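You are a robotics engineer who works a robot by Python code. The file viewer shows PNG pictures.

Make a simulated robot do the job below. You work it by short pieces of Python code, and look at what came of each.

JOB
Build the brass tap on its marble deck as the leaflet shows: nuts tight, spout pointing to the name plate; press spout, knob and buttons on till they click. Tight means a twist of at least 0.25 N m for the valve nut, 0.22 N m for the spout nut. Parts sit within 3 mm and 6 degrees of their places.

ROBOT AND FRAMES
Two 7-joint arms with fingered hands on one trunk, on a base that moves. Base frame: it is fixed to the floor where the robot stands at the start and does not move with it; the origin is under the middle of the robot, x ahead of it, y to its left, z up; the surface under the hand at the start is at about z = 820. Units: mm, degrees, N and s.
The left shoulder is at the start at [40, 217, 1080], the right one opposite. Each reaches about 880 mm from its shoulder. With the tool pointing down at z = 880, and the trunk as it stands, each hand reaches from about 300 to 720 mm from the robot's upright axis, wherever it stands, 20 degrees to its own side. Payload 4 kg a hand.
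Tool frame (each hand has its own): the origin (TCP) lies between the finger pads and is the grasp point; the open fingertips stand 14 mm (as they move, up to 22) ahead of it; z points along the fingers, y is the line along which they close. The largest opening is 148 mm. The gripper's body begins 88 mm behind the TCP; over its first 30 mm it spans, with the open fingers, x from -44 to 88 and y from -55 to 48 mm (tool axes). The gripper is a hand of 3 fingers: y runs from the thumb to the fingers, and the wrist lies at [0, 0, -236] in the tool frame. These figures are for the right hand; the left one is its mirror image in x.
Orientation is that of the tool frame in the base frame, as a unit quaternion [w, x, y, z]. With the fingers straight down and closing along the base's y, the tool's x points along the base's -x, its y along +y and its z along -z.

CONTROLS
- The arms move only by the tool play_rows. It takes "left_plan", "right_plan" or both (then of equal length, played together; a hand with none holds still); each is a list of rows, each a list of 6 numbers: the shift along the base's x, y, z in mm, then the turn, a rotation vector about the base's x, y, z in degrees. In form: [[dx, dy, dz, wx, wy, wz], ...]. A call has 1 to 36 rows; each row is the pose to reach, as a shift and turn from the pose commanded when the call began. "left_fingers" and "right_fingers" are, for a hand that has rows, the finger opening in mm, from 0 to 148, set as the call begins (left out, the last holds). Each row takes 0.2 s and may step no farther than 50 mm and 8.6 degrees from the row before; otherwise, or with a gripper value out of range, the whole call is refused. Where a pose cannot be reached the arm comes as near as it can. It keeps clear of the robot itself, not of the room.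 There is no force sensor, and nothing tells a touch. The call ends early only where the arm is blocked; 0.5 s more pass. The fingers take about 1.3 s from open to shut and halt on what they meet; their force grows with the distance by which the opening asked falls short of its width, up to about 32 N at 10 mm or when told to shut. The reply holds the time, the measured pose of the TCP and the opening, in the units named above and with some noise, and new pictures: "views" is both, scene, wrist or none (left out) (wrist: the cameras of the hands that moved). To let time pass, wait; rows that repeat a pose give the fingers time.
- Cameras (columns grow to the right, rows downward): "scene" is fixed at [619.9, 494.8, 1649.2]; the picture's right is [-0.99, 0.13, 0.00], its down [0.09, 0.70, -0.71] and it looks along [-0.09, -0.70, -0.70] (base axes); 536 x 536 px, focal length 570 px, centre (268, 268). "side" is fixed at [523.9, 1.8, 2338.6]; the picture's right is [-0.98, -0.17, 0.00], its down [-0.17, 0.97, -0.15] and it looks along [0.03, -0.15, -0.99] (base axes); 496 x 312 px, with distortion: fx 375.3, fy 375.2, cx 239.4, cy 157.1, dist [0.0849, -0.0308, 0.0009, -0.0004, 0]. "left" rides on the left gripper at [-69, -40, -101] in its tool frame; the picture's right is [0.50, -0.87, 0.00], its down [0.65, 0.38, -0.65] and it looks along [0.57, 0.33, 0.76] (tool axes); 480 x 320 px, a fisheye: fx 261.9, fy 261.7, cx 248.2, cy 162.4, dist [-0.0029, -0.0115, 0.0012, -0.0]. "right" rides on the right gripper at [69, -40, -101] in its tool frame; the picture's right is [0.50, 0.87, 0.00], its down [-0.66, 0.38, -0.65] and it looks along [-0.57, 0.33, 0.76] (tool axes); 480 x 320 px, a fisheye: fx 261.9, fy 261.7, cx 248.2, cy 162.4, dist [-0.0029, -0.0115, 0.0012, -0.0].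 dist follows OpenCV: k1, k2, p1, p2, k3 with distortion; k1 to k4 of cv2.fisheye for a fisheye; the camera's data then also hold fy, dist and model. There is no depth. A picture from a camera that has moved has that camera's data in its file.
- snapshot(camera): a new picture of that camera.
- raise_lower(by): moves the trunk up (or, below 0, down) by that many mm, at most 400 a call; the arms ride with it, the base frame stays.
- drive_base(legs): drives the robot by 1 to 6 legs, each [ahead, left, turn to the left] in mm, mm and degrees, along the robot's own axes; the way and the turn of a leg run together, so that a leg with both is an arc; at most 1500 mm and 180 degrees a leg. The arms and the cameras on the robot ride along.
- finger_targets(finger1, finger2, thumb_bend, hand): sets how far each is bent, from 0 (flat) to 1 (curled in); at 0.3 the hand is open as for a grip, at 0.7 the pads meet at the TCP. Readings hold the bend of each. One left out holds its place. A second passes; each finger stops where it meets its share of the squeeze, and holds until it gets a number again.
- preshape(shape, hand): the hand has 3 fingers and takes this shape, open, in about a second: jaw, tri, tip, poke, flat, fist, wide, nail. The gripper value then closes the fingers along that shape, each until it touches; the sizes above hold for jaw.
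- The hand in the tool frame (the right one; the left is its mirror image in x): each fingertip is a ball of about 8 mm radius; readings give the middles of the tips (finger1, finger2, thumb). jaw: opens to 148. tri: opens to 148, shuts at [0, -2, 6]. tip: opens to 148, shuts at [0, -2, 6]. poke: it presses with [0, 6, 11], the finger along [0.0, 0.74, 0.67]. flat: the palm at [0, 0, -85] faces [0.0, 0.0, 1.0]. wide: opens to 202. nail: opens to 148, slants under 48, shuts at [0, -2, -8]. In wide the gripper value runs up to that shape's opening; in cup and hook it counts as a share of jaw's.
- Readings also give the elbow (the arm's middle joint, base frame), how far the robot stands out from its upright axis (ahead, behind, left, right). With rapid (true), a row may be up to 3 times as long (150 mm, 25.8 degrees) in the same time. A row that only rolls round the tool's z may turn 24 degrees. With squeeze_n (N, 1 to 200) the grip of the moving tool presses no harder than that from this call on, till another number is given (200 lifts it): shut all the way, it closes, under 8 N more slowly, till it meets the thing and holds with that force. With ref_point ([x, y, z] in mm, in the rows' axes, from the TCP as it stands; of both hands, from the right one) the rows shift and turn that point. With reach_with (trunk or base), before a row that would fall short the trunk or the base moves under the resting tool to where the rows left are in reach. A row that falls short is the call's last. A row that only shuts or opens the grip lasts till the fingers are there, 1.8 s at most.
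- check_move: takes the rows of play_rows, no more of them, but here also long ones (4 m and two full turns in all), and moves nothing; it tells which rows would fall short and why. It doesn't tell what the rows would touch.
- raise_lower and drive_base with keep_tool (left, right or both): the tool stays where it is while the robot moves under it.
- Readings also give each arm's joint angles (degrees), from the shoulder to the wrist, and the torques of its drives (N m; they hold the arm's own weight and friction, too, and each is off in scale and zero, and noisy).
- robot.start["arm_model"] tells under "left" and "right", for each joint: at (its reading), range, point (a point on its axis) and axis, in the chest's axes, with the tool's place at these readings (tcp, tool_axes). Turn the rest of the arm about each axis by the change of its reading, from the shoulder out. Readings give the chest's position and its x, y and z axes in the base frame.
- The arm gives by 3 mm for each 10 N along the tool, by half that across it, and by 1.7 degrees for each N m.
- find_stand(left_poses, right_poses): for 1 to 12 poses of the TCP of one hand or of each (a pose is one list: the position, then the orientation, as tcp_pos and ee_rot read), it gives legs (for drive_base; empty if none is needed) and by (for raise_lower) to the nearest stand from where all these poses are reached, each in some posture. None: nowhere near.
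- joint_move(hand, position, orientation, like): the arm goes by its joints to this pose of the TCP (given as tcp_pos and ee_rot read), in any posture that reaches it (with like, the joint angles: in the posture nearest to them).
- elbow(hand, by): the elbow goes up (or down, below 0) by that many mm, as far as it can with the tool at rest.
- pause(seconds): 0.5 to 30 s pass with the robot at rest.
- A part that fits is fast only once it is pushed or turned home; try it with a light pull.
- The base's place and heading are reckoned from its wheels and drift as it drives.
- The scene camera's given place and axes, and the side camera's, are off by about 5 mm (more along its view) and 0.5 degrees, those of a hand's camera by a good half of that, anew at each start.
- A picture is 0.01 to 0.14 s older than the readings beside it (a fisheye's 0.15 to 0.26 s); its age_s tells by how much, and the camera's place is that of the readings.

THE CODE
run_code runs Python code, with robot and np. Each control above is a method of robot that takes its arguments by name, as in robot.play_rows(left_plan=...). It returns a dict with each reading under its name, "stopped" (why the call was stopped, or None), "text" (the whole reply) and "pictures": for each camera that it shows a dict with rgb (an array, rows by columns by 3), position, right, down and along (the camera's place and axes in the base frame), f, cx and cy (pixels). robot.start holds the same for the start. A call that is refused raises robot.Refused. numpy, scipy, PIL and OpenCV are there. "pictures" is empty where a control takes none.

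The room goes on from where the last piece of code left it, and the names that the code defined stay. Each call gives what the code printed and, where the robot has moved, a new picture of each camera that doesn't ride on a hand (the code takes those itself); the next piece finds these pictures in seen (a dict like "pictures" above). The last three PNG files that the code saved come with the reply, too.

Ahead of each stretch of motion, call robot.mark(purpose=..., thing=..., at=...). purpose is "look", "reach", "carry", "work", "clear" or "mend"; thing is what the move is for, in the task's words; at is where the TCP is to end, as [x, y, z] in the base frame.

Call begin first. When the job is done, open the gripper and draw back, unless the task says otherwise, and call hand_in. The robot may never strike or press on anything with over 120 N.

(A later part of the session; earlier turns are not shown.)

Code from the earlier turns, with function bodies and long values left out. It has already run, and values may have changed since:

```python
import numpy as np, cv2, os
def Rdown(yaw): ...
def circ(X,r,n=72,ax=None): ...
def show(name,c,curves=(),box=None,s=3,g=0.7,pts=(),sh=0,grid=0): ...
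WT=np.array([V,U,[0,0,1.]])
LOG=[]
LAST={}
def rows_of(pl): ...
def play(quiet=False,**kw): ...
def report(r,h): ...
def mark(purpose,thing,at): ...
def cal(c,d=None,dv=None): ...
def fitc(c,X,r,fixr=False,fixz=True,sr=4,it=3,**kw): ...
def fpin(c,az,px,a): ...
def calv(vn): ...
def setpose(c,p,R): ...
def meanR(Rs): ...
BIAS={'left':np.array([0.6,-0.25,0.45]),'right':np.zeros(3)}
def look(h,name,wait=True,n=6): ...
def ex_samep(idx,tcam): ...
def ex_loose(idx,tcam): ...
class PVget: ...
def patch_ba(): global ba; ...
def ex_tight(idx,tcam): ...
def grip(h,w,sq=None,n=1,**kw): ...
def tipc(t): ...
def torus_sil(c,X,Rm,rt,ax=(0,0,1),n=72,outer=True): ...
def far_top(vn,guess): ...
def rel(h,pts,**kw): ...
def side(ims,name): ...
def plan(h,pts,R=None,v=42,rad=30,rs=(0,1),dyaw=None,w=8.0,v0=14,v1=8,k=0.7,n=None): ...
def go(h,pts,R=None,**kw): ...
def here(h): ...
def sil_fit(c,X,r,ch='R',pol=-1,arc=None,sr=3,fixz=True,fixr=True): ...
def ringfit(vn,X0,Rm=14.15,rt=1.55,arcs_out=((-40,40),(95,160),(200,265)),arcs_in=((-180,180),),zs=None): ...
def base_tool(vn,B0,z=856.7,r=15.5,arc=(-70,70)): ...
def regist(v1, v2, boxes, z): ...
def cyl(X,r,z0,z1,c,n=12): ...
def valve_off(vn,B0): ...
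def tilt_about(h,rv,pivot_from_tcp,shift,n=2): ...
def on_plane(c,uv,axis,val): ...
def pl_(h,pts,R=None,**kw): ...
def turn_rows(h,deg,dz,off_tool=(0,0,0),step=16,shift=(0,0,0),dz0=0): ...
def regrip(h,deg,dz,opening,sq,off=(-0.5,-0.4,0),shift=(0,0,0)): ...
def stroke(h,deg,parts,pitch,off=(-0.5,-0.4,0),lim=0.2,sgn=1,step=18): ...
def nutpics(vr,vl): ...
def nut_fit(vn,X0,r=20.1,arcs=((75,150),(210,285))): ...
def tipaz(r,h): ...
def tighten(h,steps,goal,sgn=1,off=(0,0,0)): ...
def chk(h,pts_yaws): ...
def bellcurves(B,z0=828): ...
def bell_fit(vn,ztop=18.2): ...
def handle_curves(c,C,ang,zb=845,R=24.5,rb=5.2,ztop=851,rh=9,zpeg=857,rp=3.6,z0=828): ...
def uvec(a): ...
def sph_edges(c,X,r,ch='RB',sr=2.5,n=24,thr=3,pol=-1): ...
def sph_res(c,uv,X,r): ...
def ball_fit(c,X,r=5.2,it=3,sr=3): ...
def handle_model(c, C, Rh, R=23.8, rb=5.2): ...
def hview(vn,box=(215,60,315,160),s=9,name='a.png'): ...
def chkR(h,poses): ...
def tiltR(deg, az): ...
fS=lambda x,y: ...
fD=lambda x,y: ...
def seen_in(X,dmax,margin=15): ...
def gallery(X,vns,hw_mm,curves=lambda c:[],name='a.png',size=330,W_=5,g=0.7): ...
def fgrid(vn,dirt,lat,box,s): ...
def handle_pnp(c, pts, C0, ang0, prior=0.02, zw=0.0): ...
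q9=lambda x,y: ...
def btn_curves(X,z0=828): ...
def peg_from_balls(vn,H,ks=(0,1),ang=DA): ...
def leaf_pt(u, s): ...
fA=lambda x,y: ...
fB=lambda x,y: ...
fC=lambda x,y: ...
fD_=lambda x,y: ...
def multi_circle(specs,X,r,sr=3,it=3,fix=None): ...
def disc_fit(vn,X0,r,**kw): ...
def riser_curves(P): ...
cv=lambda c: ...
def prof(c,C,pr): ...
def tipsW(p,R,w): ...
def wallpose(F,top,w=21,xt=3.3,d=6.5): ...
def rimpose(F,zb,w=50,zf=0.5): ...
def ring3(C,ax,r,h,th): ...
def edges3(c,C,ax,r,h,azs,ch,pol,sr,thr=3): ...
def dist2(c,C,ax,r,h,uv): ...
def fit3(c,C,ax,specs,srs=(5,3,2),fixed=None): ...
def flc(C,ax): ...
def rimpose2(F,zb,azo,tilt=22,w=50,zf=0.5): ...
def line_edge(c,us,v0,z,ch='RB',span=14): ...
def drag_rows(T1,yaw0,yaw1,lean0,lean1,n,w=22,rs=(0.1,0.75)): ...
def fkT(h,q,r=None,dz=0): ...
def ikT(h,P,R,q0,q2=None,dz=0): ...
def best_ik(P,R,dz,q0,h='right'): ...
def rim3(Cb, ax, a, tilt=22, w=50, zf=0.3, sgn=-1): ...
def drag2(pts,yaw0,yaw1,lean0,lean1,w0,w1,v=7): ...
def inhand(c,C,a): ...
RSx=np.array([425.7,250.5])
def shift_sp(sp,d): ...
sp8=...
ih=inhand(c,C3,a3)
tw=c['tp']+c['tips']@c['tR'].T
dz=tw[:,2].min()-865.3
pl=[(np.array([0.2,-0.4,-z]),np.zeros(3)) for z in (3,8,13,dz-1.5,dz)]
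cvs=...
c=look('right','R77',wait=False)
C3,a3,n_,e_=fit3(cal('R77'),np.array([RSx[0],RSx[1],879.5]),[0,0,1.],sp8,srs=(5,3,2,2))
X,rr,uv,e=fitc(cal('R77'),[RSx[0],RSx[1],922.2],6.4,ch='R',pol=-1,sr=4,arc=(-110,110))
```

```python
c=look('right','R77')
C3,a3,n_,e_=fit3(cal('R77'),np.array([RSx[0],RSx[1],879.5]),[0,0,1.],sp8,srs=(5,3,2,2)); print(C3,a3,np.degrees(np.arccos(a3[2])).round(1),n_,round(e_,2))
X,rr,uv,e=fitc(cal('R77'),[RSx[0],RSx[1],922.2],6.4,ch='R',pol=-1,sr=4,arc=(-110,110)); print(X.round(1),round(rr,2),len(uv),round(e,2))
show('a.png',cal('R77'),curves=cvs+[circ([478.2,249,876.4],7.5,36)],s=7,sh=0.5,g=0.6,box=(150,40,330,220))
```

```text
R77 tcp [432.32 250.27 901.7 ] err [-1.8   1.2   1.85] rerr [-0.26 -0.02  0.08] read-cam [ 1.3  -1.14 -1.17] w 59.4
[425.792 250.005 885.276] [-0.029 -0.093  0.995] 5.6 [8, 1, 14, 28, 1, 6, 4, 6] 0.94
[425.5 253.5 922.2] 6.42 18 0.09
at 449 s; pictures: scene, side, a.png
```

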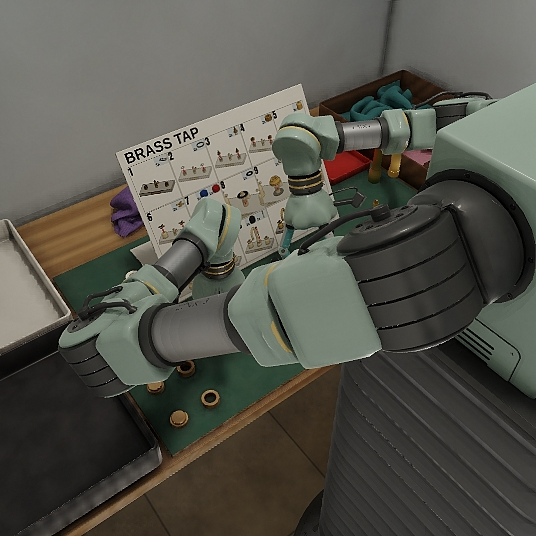

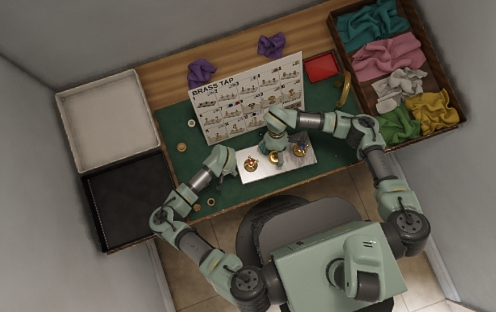

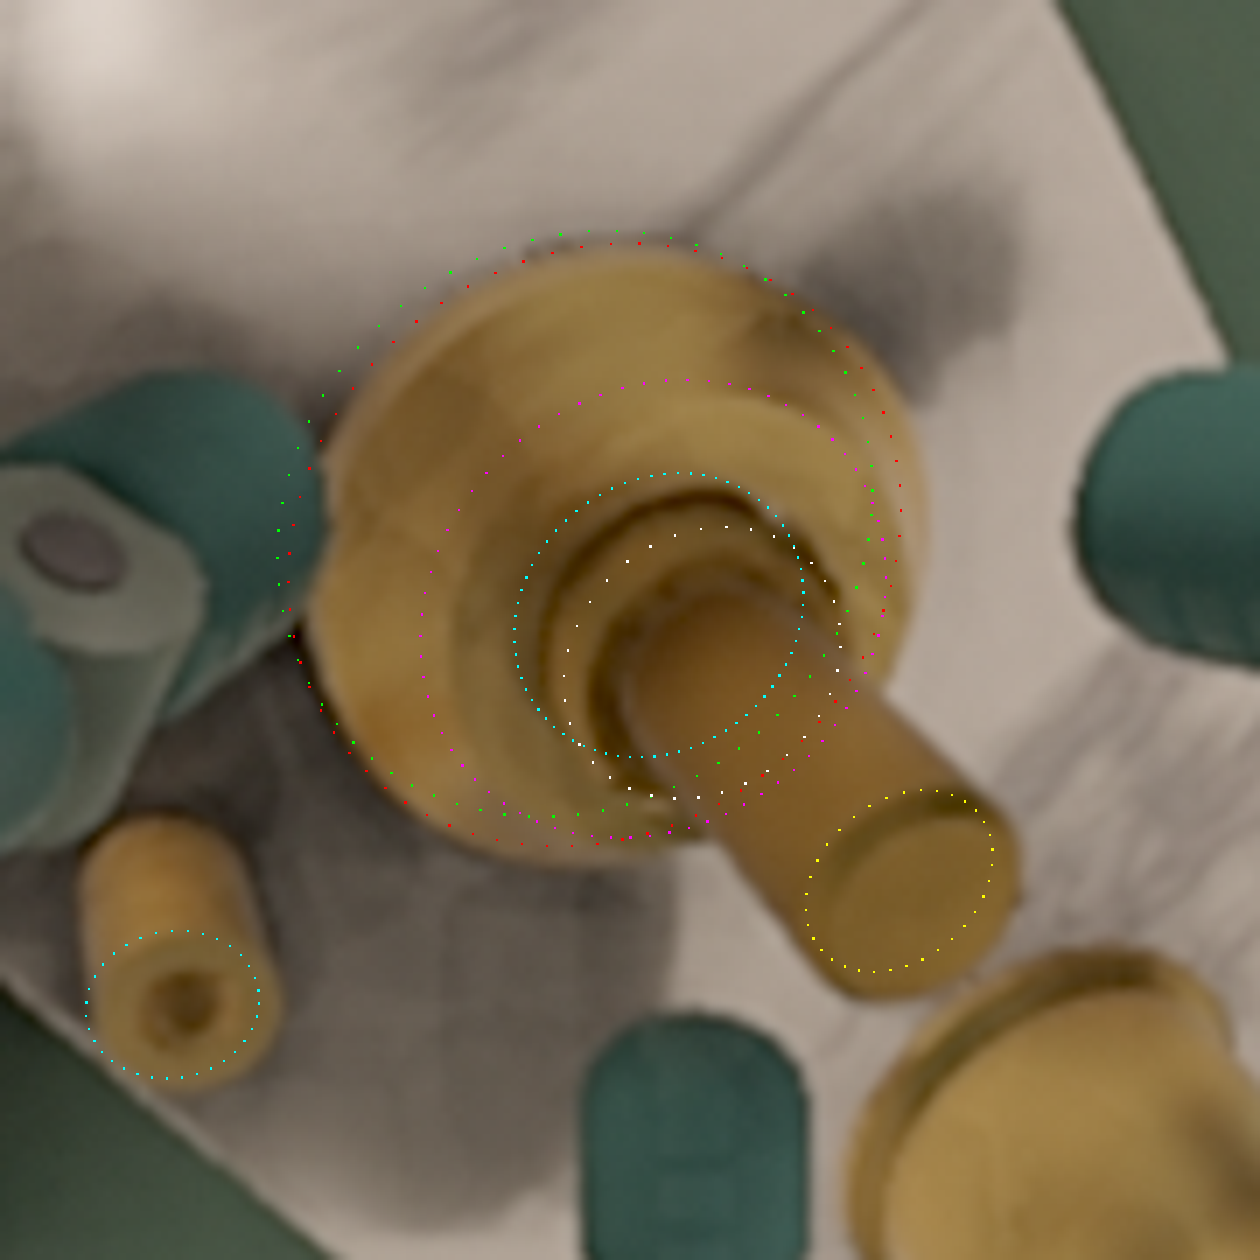

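```python
c=cal('R77')
G,rr,uv,e=fitc(c,[478.2,250,876.4],7.5,ch='RB',pol=-1,sr=3,arc=(110,250)); print('guide',G.round(1),round(rr,2),len(uv),round(e,2))
G2,rr,uv,e=fitc(c,[478.2,250,876.4],3.8,ch='R',pol=1,sr=2); print('guide hole',G2.round(1),round(rr,2),len(uv),round(e,2))
print(c['position'])
for z in (878,880,882,884):
    X,rr,uv,e=fitc(c,[RSx[0],RSx[1]+1+(882-z)*0.6,z],12.4,ch='R',pol=1,sr=3,arc=(-80,80),fixr=True); X2,r2,uv2,e2=fitc(c,[X[0],X[1],z-13.7],28.2,ch='RB',pol=-1,sr=4,arc=[(-140,-60),(60,140)]); print(z,X.round(1),len(uv),round(e,2),'| rim',X2.round(1),round(r2,2),len(uv2),round(e2,2))
Fz=np.array([425.5,251.8,881.3])
show('a.png',c,curves=flc(Fz,[0,0,1.])+[circ([425.5,251.8,924.2],6.4,36),circ([425.5,251.8,890],11.3,36)],s=7,sh=0.5,g=0.6,box=(150,40,330,220))
```

```text
guide [477.7 250.2 876.4] 8.27 19 0.11
guide hole [477.9 249.5 876.4] 3.47 39 0.28
[ 428.592  176.365 1007.206]
878 [425.5 253.  878. ] 14 0.28 | rim [424.8 254.4 864.3] 28.81 22 0.19
880 [425.8 251.9 880. ] 14 0.46 | rim [424.9 253.3 866.3] 28.4 22 0.19
882 [425.9 251.  882. ] 14 0.43 | rim [425.  252.2 868.3] 28.0 22 0.19
884 [425.9 250.  884. ] 16 0.46 | rim [425.  251.1 870.3] 27.6 22 0.19
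at 449 s; pictures: a.png
```

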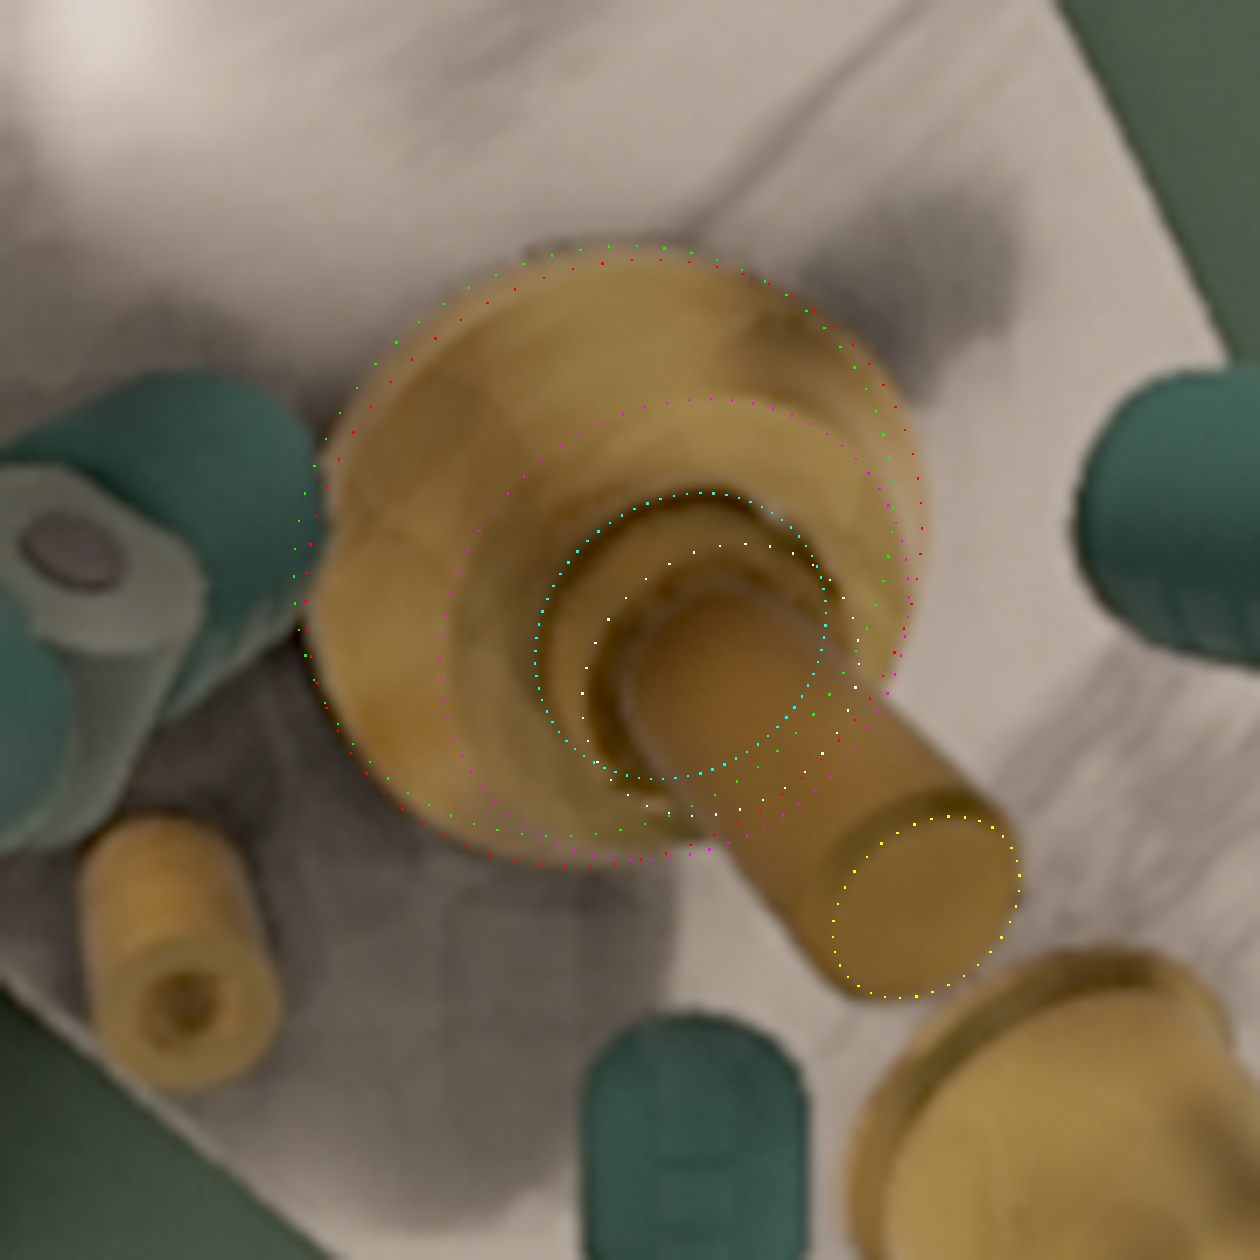

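```python
SPc=np.array([590,-72,935.])
print(seen_in(SPc,420))
gallery(SPc,['S13','S14','S0','D1','D2'],130,name='a.png',size=620,W_=3)
```

```text
[(173, 'R37', 68), (277, 'R1', 46), (277, 'R2', 46), (328, 'L17', 79), (329, 'L18', 79), (329, 'L19', 79), (332, 'L16', 79), (333, 'L24', 78), (336, 'L22', 73), (337, 'L23', 74), (359, 'L53', 74), (363, 'L51', 72), (363, 'L52', 73), (369, 'L50', 70)]
at 449 s; pictures: a.png
```

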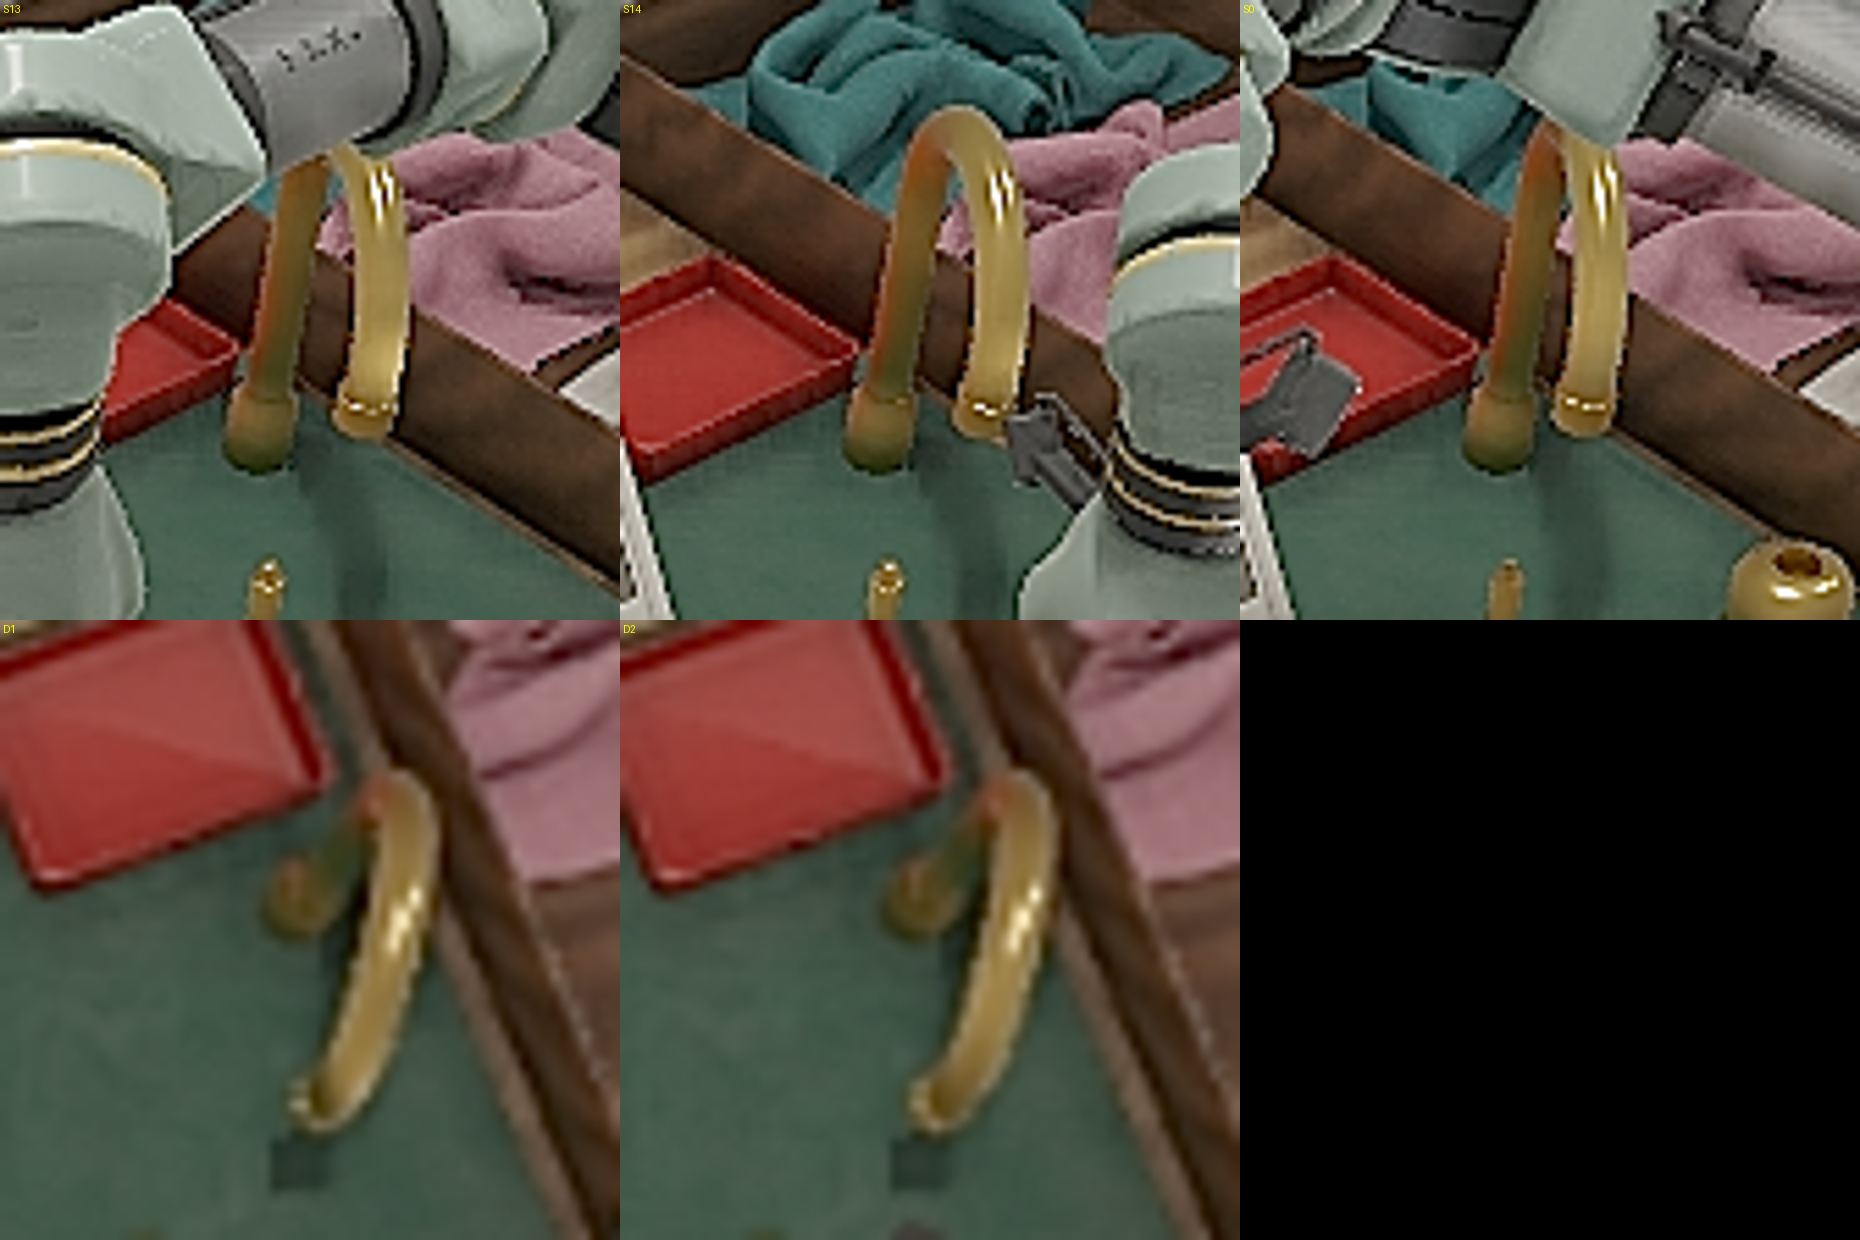

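```python
gallery(SPc,['R37','R1','L17','L22','L53','L50'],130,name='a.png',size=620,W_=3)
Lc=np.array([610,280,930.])
print(seen_in(Lc,330))
```

```text
[(247, 'R73', 60), (272, 'R21', 77), (272, 'R23', 78), (273, 'R18', 76), (273, 'R20', 77), (273, 'R22', 77), (274, 'R19', 76), (291, 'R41', 79), (292, 'L78', 61), (292, 'R40', 77), (294, 'R32', 66), (311, 'R39', 66), (314, 'R25', 68), (330, 'R1', 53)]
at 449 s; pictures: a.png
```

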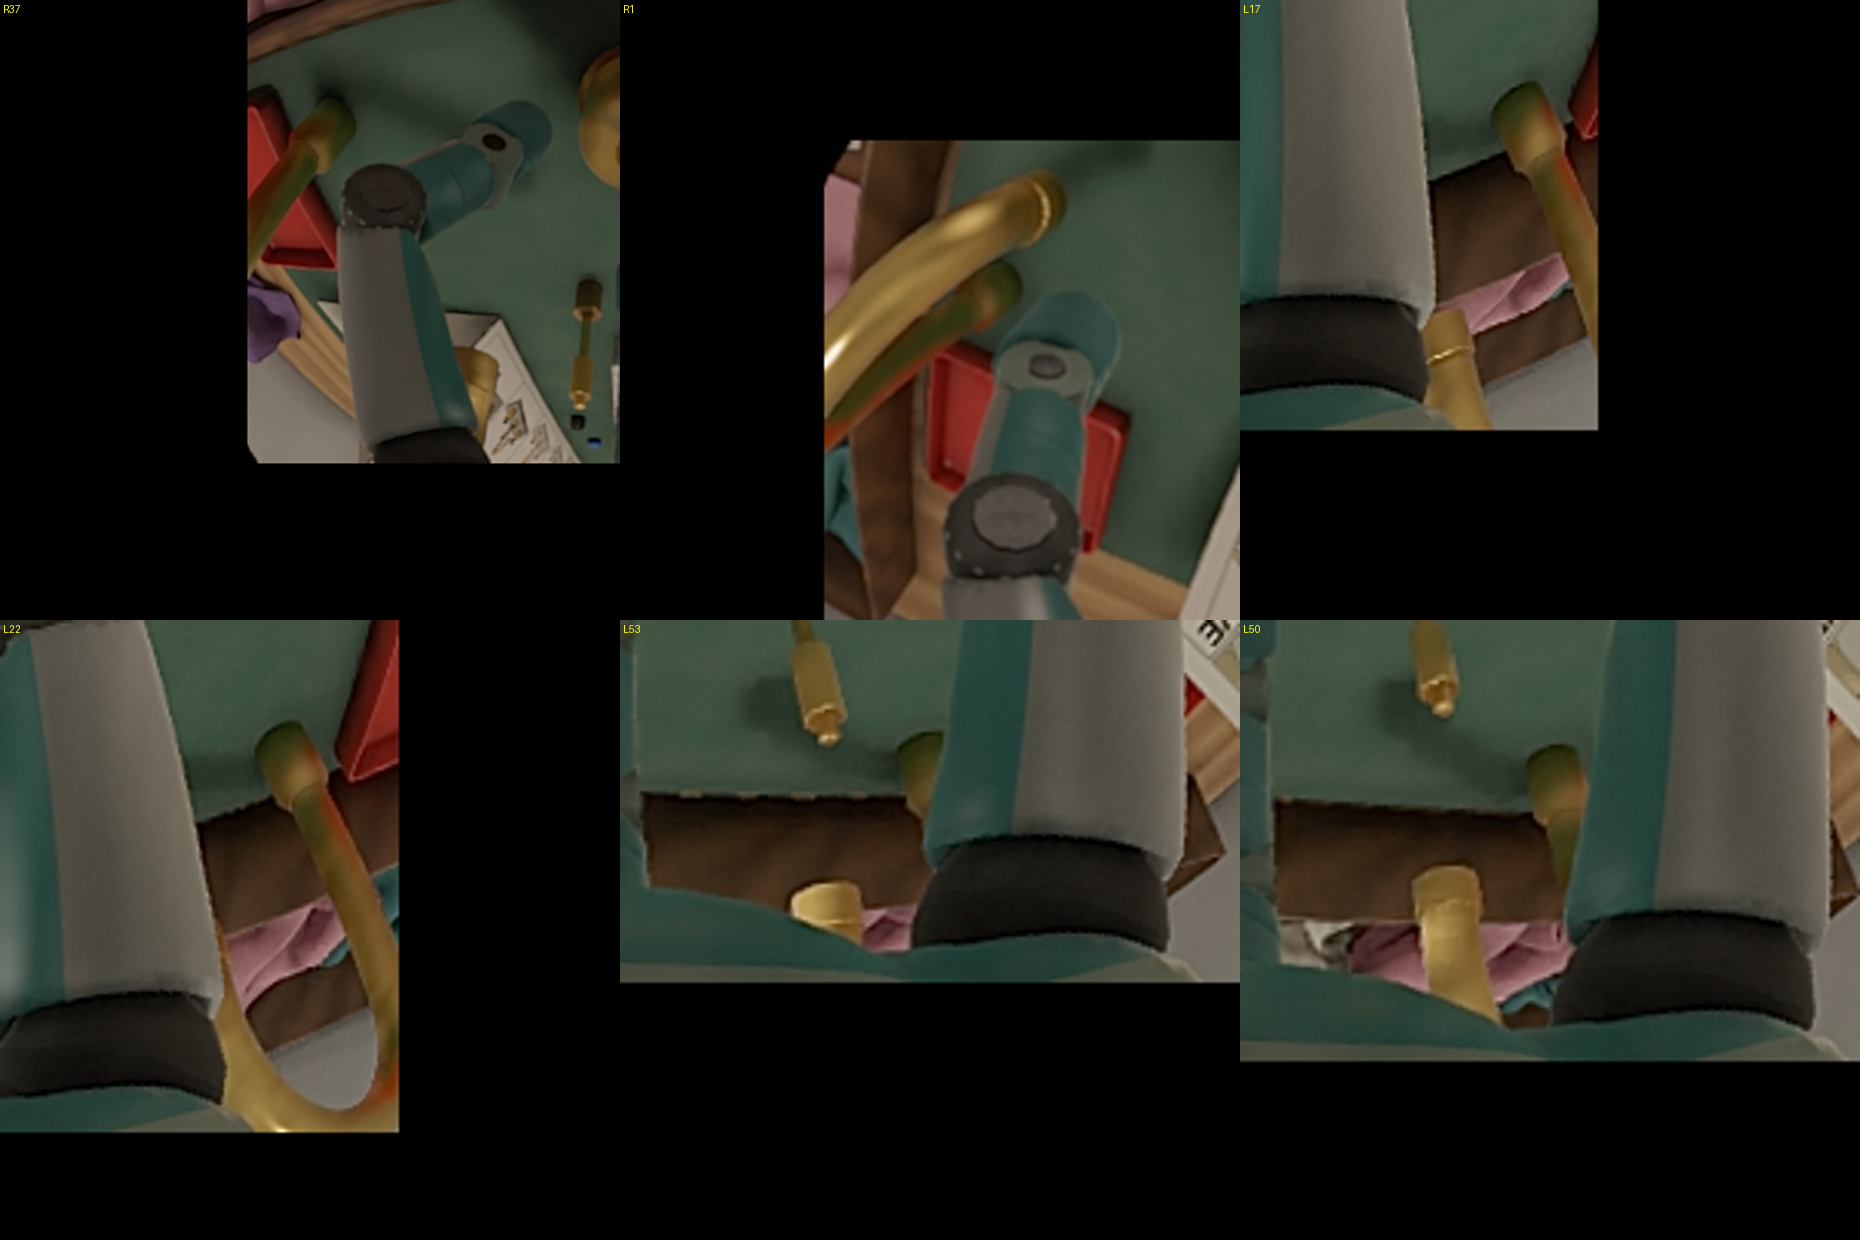

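```python
def spout_axis(P,n=60):
    bx,by,psi,H,Ra,zn,ang=P[:7]; e=uvec(psi); B=np.array([bx,by,829.5]); z=np.array([0,0,1.])
    s1=[B+z*h for h in np.linspace(45,H,12)]
    s2=[B+z*H+e*Ra*(1-np.cos(t))+z*Ra*np.sin(t) for t in np.radians(np.linspace(8,ang,24))]
    t=np.radians(ang); dn=e*np.sin(t)+z*np.cos(t); s3=[s2[-1]+dn*l for l in np.linspace(5,zn,5)]
    return np.array(s1+s2+s3)
def tube_sil(c,A_,r):
    T=np.gradient(A_,axis=0); V=A_-c['position']; N=np.cross(T,V); N/=np.linalg.norm(N,axis=1,keepdims=True); return A_+r*N,A_-r*N
SP=[632,-100,146.3,143,57.7,45,180]
def spc(c,P=None,r=10.5):
    P=SP if P is None else P; A_=spout_axis(P); a,b=tube_sil(c,A_,r); B=np.array([P[0],P[1],829.5])
    return [np.r_[a,b],np.r_[circ(B,14,24),circ(B+[0,0,36],14,24)],circ(A_[-1],12.5,24)]
gallery(SPc,['S14','D2','R37','R1','L22','L50'],130,curves=spc,name='a.png',size=620,W_=3)
for h,nm,P,R in [('left','nut',[425.7,250.5,893],Rdown(195)),('left','washer',[679,517,853],Rdown(180)),('right','apex',[584,-68,1035],Rdown(146)),('right','apex+60',[584,-68,1095],Rdown(146)),('right','over riser',[368,253,1135],Rdown(177)),('right','neck',[425.7,250.5,1035],Rdown(207)),('right','rod',[498.6,36,900],Rdown(150)),('right','guide',[478,249,950],Rdown(150))]:
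    for dz in (0,-125,-235): 
        x,e,m=best_ik(np.array(P,float),R,dz,np.array(LAST['r'][h+'_joint angles']),h); print(h,nm,dz,x.round(0),round(e,1))
```

```text
left nut 0 [  61.    9.  -89.   97. -154.  110.  156.] 0.0
left nut -125 [  70.    9.  -78.  106. -154.  130.  151.] 0.0
left nut -235 [  82.    7.  -72.  106. -147.  140.  148.] 0.0
left washer 0 [  67.    6.  -66.   11. -139.   84.   70.] 7.3
left washer -125 [  75.   18.  -72.   40. -142.  106.   76.] 0.0
left washer -235 [  86.   21.  -77.   46. -141.  118.   74.] 0.0
right apex 0 [  84.   49.  -89.   80. -126.  104.  -57.] 0.0
right apex -125 [ 100.   48.  -92.   79. -124.  118.  -64.] 0.0
right apex -235 [ 114.   43.  -99.   70. -123.  130.  -76.] 0.0
right apex+60 0 [  91.   49.  -90.   81. -125.  111.  -60.] 0.0
right apex+60 -125 [ 108.   46.  -96.   75. -123.  125.  -70.] 0.0
right apex+60 -235 [ 123.   39. -106.   61. -121.  136.  -85.] 0.0
right over riser 0 [  95.   18.  -84.  125. -120.  114.  -17.] 0.0
right over riser -125 [ 106.   17.  -73.  116. -111.  127.  -28.] 0.0
right over riser -235 [ 120.   16.  -71.  102. -107.  138.  -42.] 0.0
right neck 0 [  58.   13.  -60.  114. -204.  181.  239.] 0.0
right neck -125 [  79.   14.  -61.  113. -193.  193.  238.] 0.0
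right neck -235 [  96.   14.  -61.  105. -184.  199.  231.] 0.0
right rod 0 [  70.   45.  -95.   99. -133.   88.  -28.] 0.0
right rod -125 [  83.   48.  -91.  107. -129.  103.  -32.] 0.0
right rod -235 [  95.   48.  -88.  107. -124.  117.  -39.] 0.0
right guide 0 [  77.   18.  -97.   98. -134.   97.   -7.] 0.0
right guide -125 [  89.   19.  -90.  103. -127.  110.  -10.] 0.0
right guide -235 [  99.   18.  -84.  100. -120.  120.  -17.] 0.0
at 449 s; pictures: a.png
```

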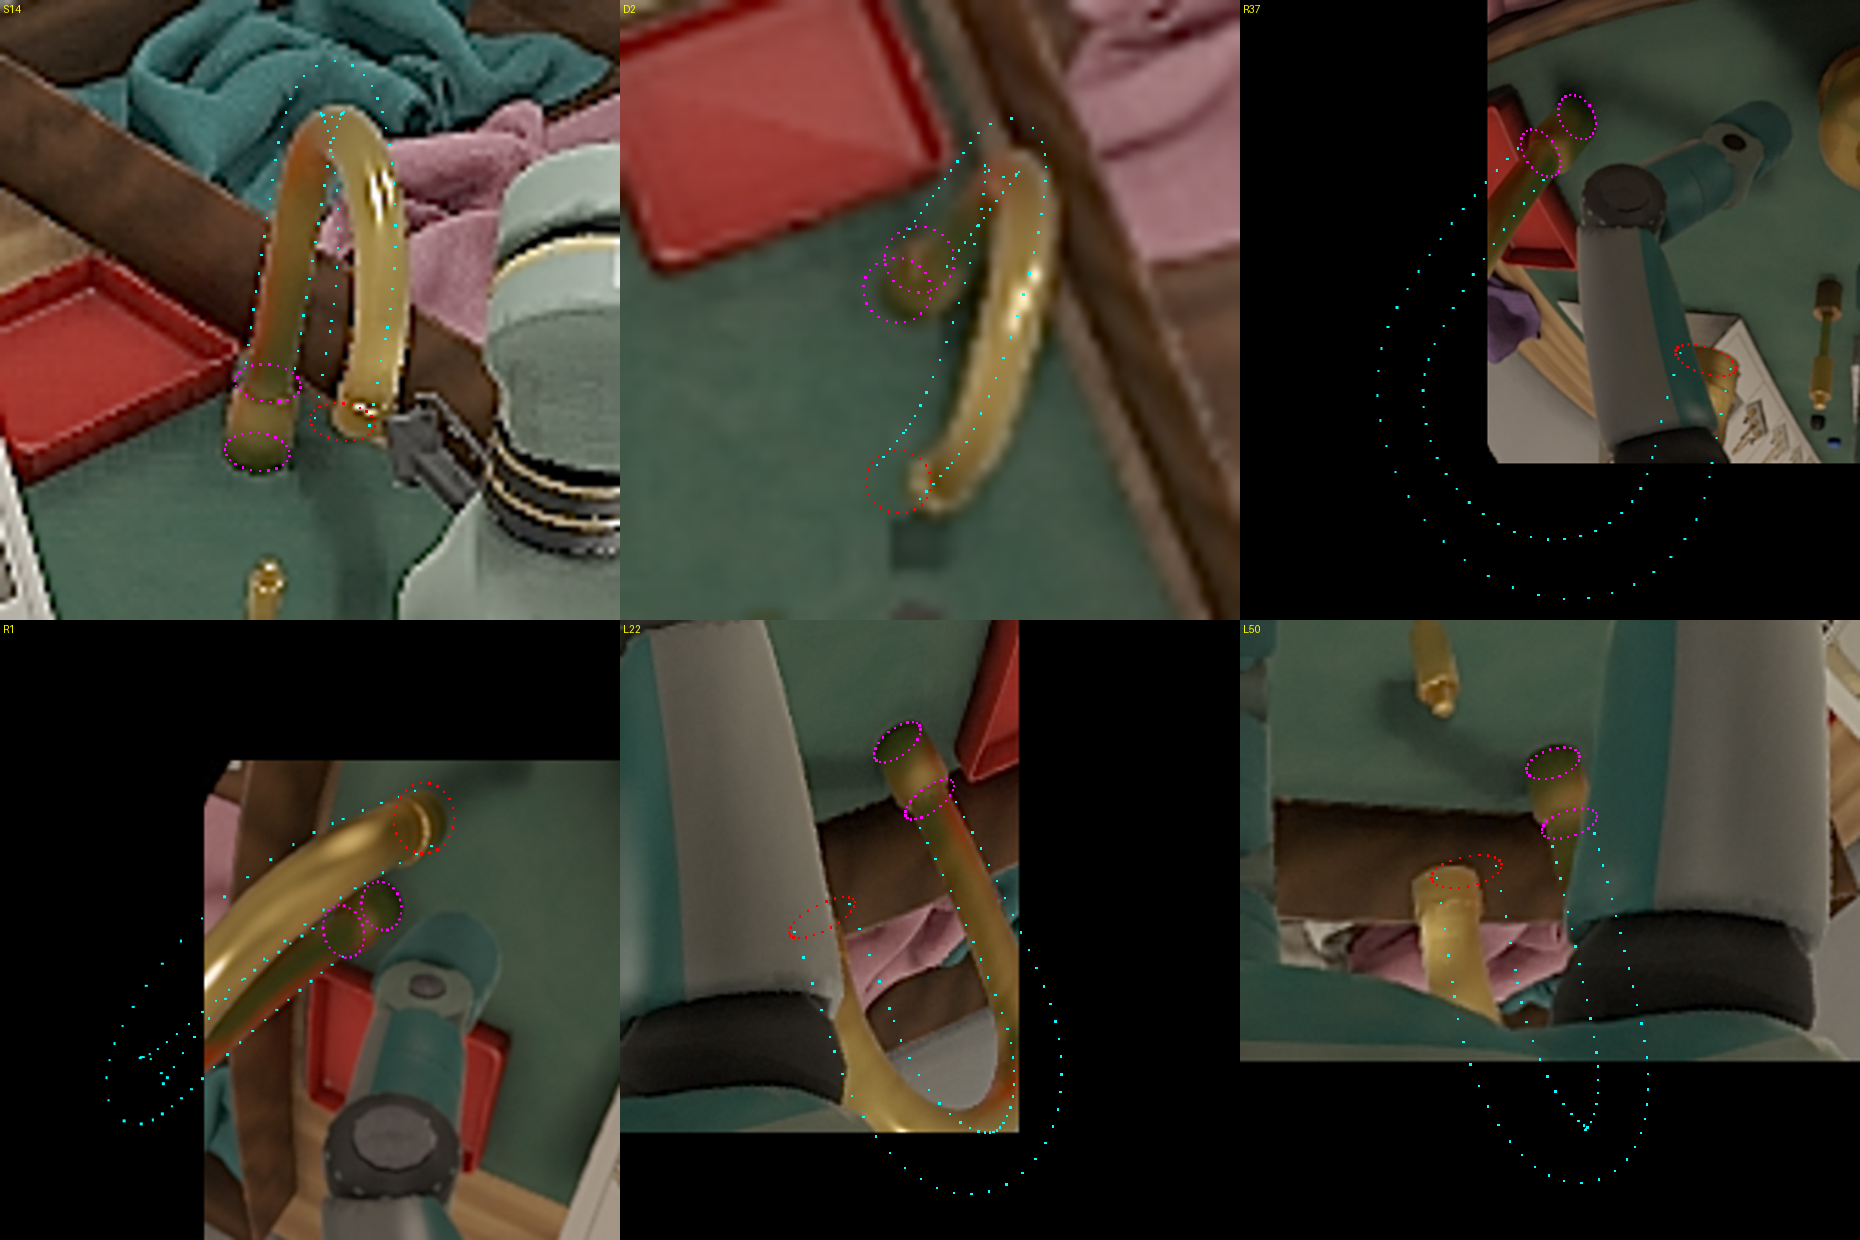

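```python
SP=[631,-100,151,127,57,32,180]
APX=np.array([582,-73,1062.])
p=here('right'); BIAS['right']=np.array([-2.0,0.2,1.3])
plR=pl_('right',[[p[0],p[1],985],[500,90,1062],APX],Rdown(151),v=36,v0=10,v1=8,rad=45,rs=(0.1,0.95),w=8)
pL=here('left')
plL=pl_('left',[[pL[0],pL[1],968],[RSx[0],RSx[1]+10,968],[RSx[0],RSx[1],948]],Rdown(195),v=26,v0=4,v1=6,rad=30,rs=(0.25,0.9))
N=max(len(plR),len(plL)+3); plL=[(np.zeros(3),np.zeros(3))]*(N-len(plL))+list(plL)
print(len(plR),len(plL))
print([int(np.linalg.norm((p+plR[min(i,len(plR)-1)][0]-pL-plL[i][0])[:2])) for i in range(N)])
print(robot.check_move(right_plan=rows_of(list(plR)+[plR[-1]]*(N-len(plR))),left_plan=rows_of(plL))['text'])
```

```text
21 21
[201, 201, 203, 210, 224, 242, 261, 280, 300, 319, 339, 345, 343, 341, 340, 340, 340, 342, 347, 354, 360]
every row is in reach
left fingertips at the last pose, as now bent (base frame): [[410.0, -240.0, 943.0], [435.0, -265.0, 944.0], [443.0, -231.0, 943.0]]
right fingertips at the last pose, as now bent (base frame): [[206.0, -574.0, 1055.0], [205.0, -509.0, 1055.0], [262.0, -540.0, 1055.0]]
at 449 s; pictures: scene, side
```

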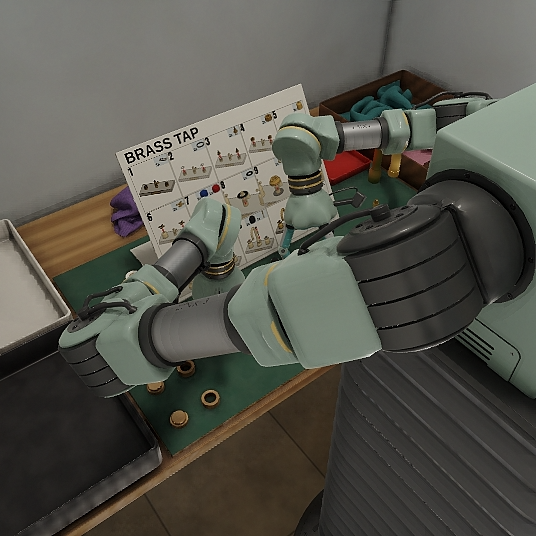

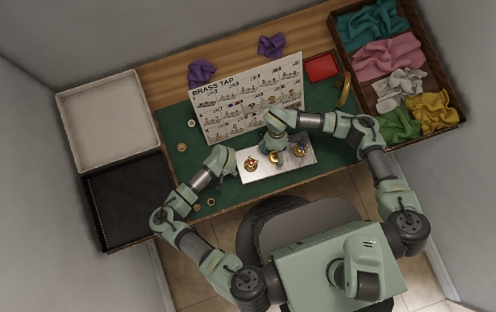

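```python
c=look('left','L93',wait=False)
X,rr,uv,e=fitc(cal('L93'),[c['tp'][0],c['tp'][1],841.8],8,ch='R',pol=1,sr=4); print(X.round(1),round(rr,2),len(uv),round(e,2),(c['tR'].T@(X-c['tp'])).round(1))
i0=show(None,cal('L93'),s=5,sh=0.5,g=0.6,box=(170,70,330,220))
if len(uv)>15:
    mark('carry','spout nut',[RSx[0],RSx[1],948])
    r=play(right=plR,left=plL,right_fingers=72,squeeze_n=14)
    c=look('left','L94'); 
    side([i0,show(None,cal('L94'),s=5,sh=0.5,g=0.6,box=(150,40,350,220),curves=[circ([RSx[0],RSx[1],922.2],6.4,36)]+flc(np.array([RSx[0],RSx[1],879.3]),[0,0,1.]))],'a.png')
else: i0.save('a.png')
```

```text
L93 tcp [459.01 449.74 844.55] err [1.65 0.03 0.3 ] rerr [-0.06 -0.01  0.08] read-cam [-2.09 -0.66  0.59] w 28.1
[459.7 448.9 841.8] 8.22 48 0.16 [0.7 0.8 2.7]
t=454.9 left p=[426.4 251.7 946.4] err=[ 1.4 -0.4 -0.8] yaw=-165.0 rerr=[ 0.02  0.16 -0.03] w=28.0 q=[63.0, 9.8, -82.2, 102.9, -157.4, 121.5, 151.9]
   tips=[[-16.9, 10.1, 5.1], [16.9, 10.4, 5.3], [0.6, -18.6, 5.7]] tq=[16.84, -1.37, 7.54, 2.35, -0.01, 0.12, 0.16]
t=454.9 right p=[ 581.8  -74.1 1062.5] err=[-2.2 -0.9  1.8] yaw=151.1 rerr=[-0.05 -0.25  0.06] w=71.1 q=[92.7, 49.8, -98.1, 82.6, -119.2, 101.1, -59.2]
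   tips=[[37.3, 21.9, 6.0], [-38.1, 22.4, 6.4], [0.0, -42.9, 5.4]] tq=[17.91, -0.85, 6.31, -1.15, 0.0, 0.02, -0.06]
L94 tcp [427.15 251.59 947.8 ] err [ 2.15 -0.51  0.6 ] rerr [ 0.02  0.09 -0.09] read-cam [-1.84 -0.34 -1.67] w 28.2
at 455 s; pictures: scene, side, a.png
```

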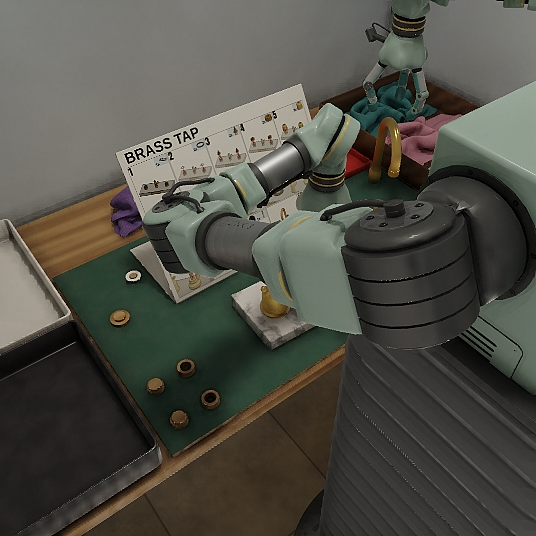

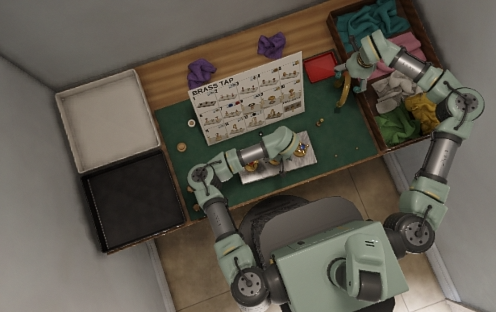

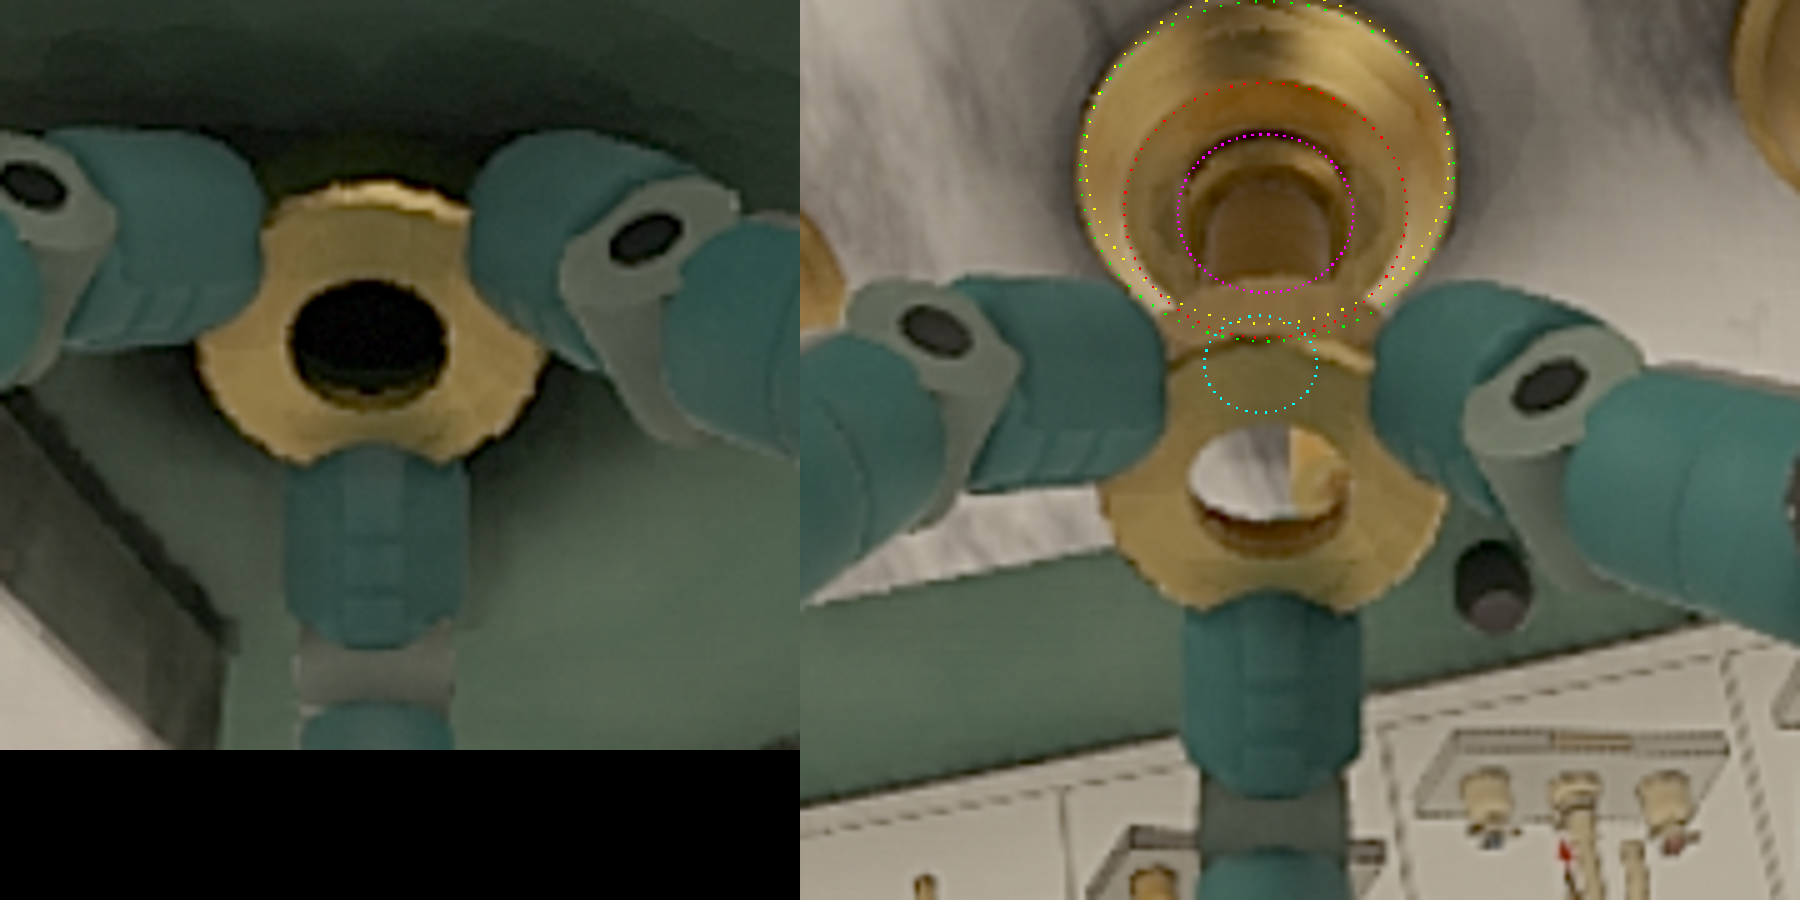

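```python
mark('carry','spout nut',[RSx[0],RSx[1],948])
r=robot.raise_lower(by=-232,keep_tool='both'); LAST['r']=r; LOG.append(r)
print(r['stopped']); report(r,'right'); report(r,'left'); print(WT@np.array(r['chest position']))
cL=look('left','L95'); cR=look('right','R78',wait=False)
c=cal('L95')
N_,rr,uv,e=fitc(c,c['tp']+c['tR']@np.array([0.7,0.8,2.7]),8.2,ch='B',pol=0,sr=3); print('nut hole',N_.round(1),round(rr,2),len(uv),round(e,2),(c['tR'].T@(N_-c['tp'])).round(1))
F_,rr,uv,e=fitc(c,[RSx[0],RSx[1],879.3],12.4,ch='R',pol=1,sr=3,arc=(-80,80)); print('flange hole',F_.round(1),round(rr,2),len(uv),round(e,2))
F2,rr,uv,e=fitc(c,[RSx[0],RSx[1],865.6],28.2,ch='RB',pol=-1,sr=3,arc=[(-130,-50),(50,130)]); print('flange rim',F2.round(1),round(rr,2),len(uv),round(e,2))
show('a.png',c,s=6,sh=0.5,g=0.6,box=(150,20,350,200),curves=[circ([RSx[0],RSx[1],922.2],6.4,36)]+flc(np.array([RSx[0],RSx[1],879.3]),[0,0,1.])+[circ(N_,8.2,36)])
show('b.png',cal('R78'),curves=spc(cal('R78')),s=3,sh=0.5,g=0.6)
```

```text
None
t=459.5 right p=[ 582.7  -74.1 1064.1] err=[-1.3 -0.9  3.4] yaw=151.1 rerr=[-0.05 -0.25  0.06] w=71.1 q=[120.7, 42.4, -105.4, 68.3, -118.4, 129.7, -82.2]
   tips=[[37.3, 21.9, 6.0], [-38.1, 22.4, 6.4], [0.0, -42.9, 5.4]] tq=[17.12, -4.63, 5.72, -1.99, -0.03, -0.1, -0.03]
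t=459.5 left p=[426.5 252.2 948.5] err=[1.5 0.1 1.3] yaw=-165.0 rerr=[ 0.02  0.16 -0.03] w=28.3 q=[89.5, 7.6, -70.5, 105.4, -139.1, 139.8, 148.9]
   tips=[[-16.3, 10.6, 5.0], [17.8, 10.2, 3.7], [0.6, -18.6, 5.7]] tq=[18.18, -0.15, 8.1, -0.61, -0.02, 0.14, 0.16]
[  29.905  275.007 1086.6  ]
L95 tcp [426.95 251.3  948.32] err [ 1.95 -0.8   1.12] rerr [ 0.03  0.11 -0.06] read-cam [-0.94  0.78 -0.2 ] w 28.6
R78 tcp [ 582.97  -73.32 1063.75] err [-1.03 -0.12  3.05] rerr [-0.08 -0.19  0.07] read-cam [ 2.01 -0.03  0.08] w 71.1
nut hole [427.9 251.  945.6] 8.26 43 0.22 [0.8 0.5 2.7]
flange hole [425.5 250.1 879.3] 13.23 16 0.32
flange rim [425.6 249.5 865.6] 28.39 22 0.13
at 460 s; pictures: scene, side, a.png, b.png
```

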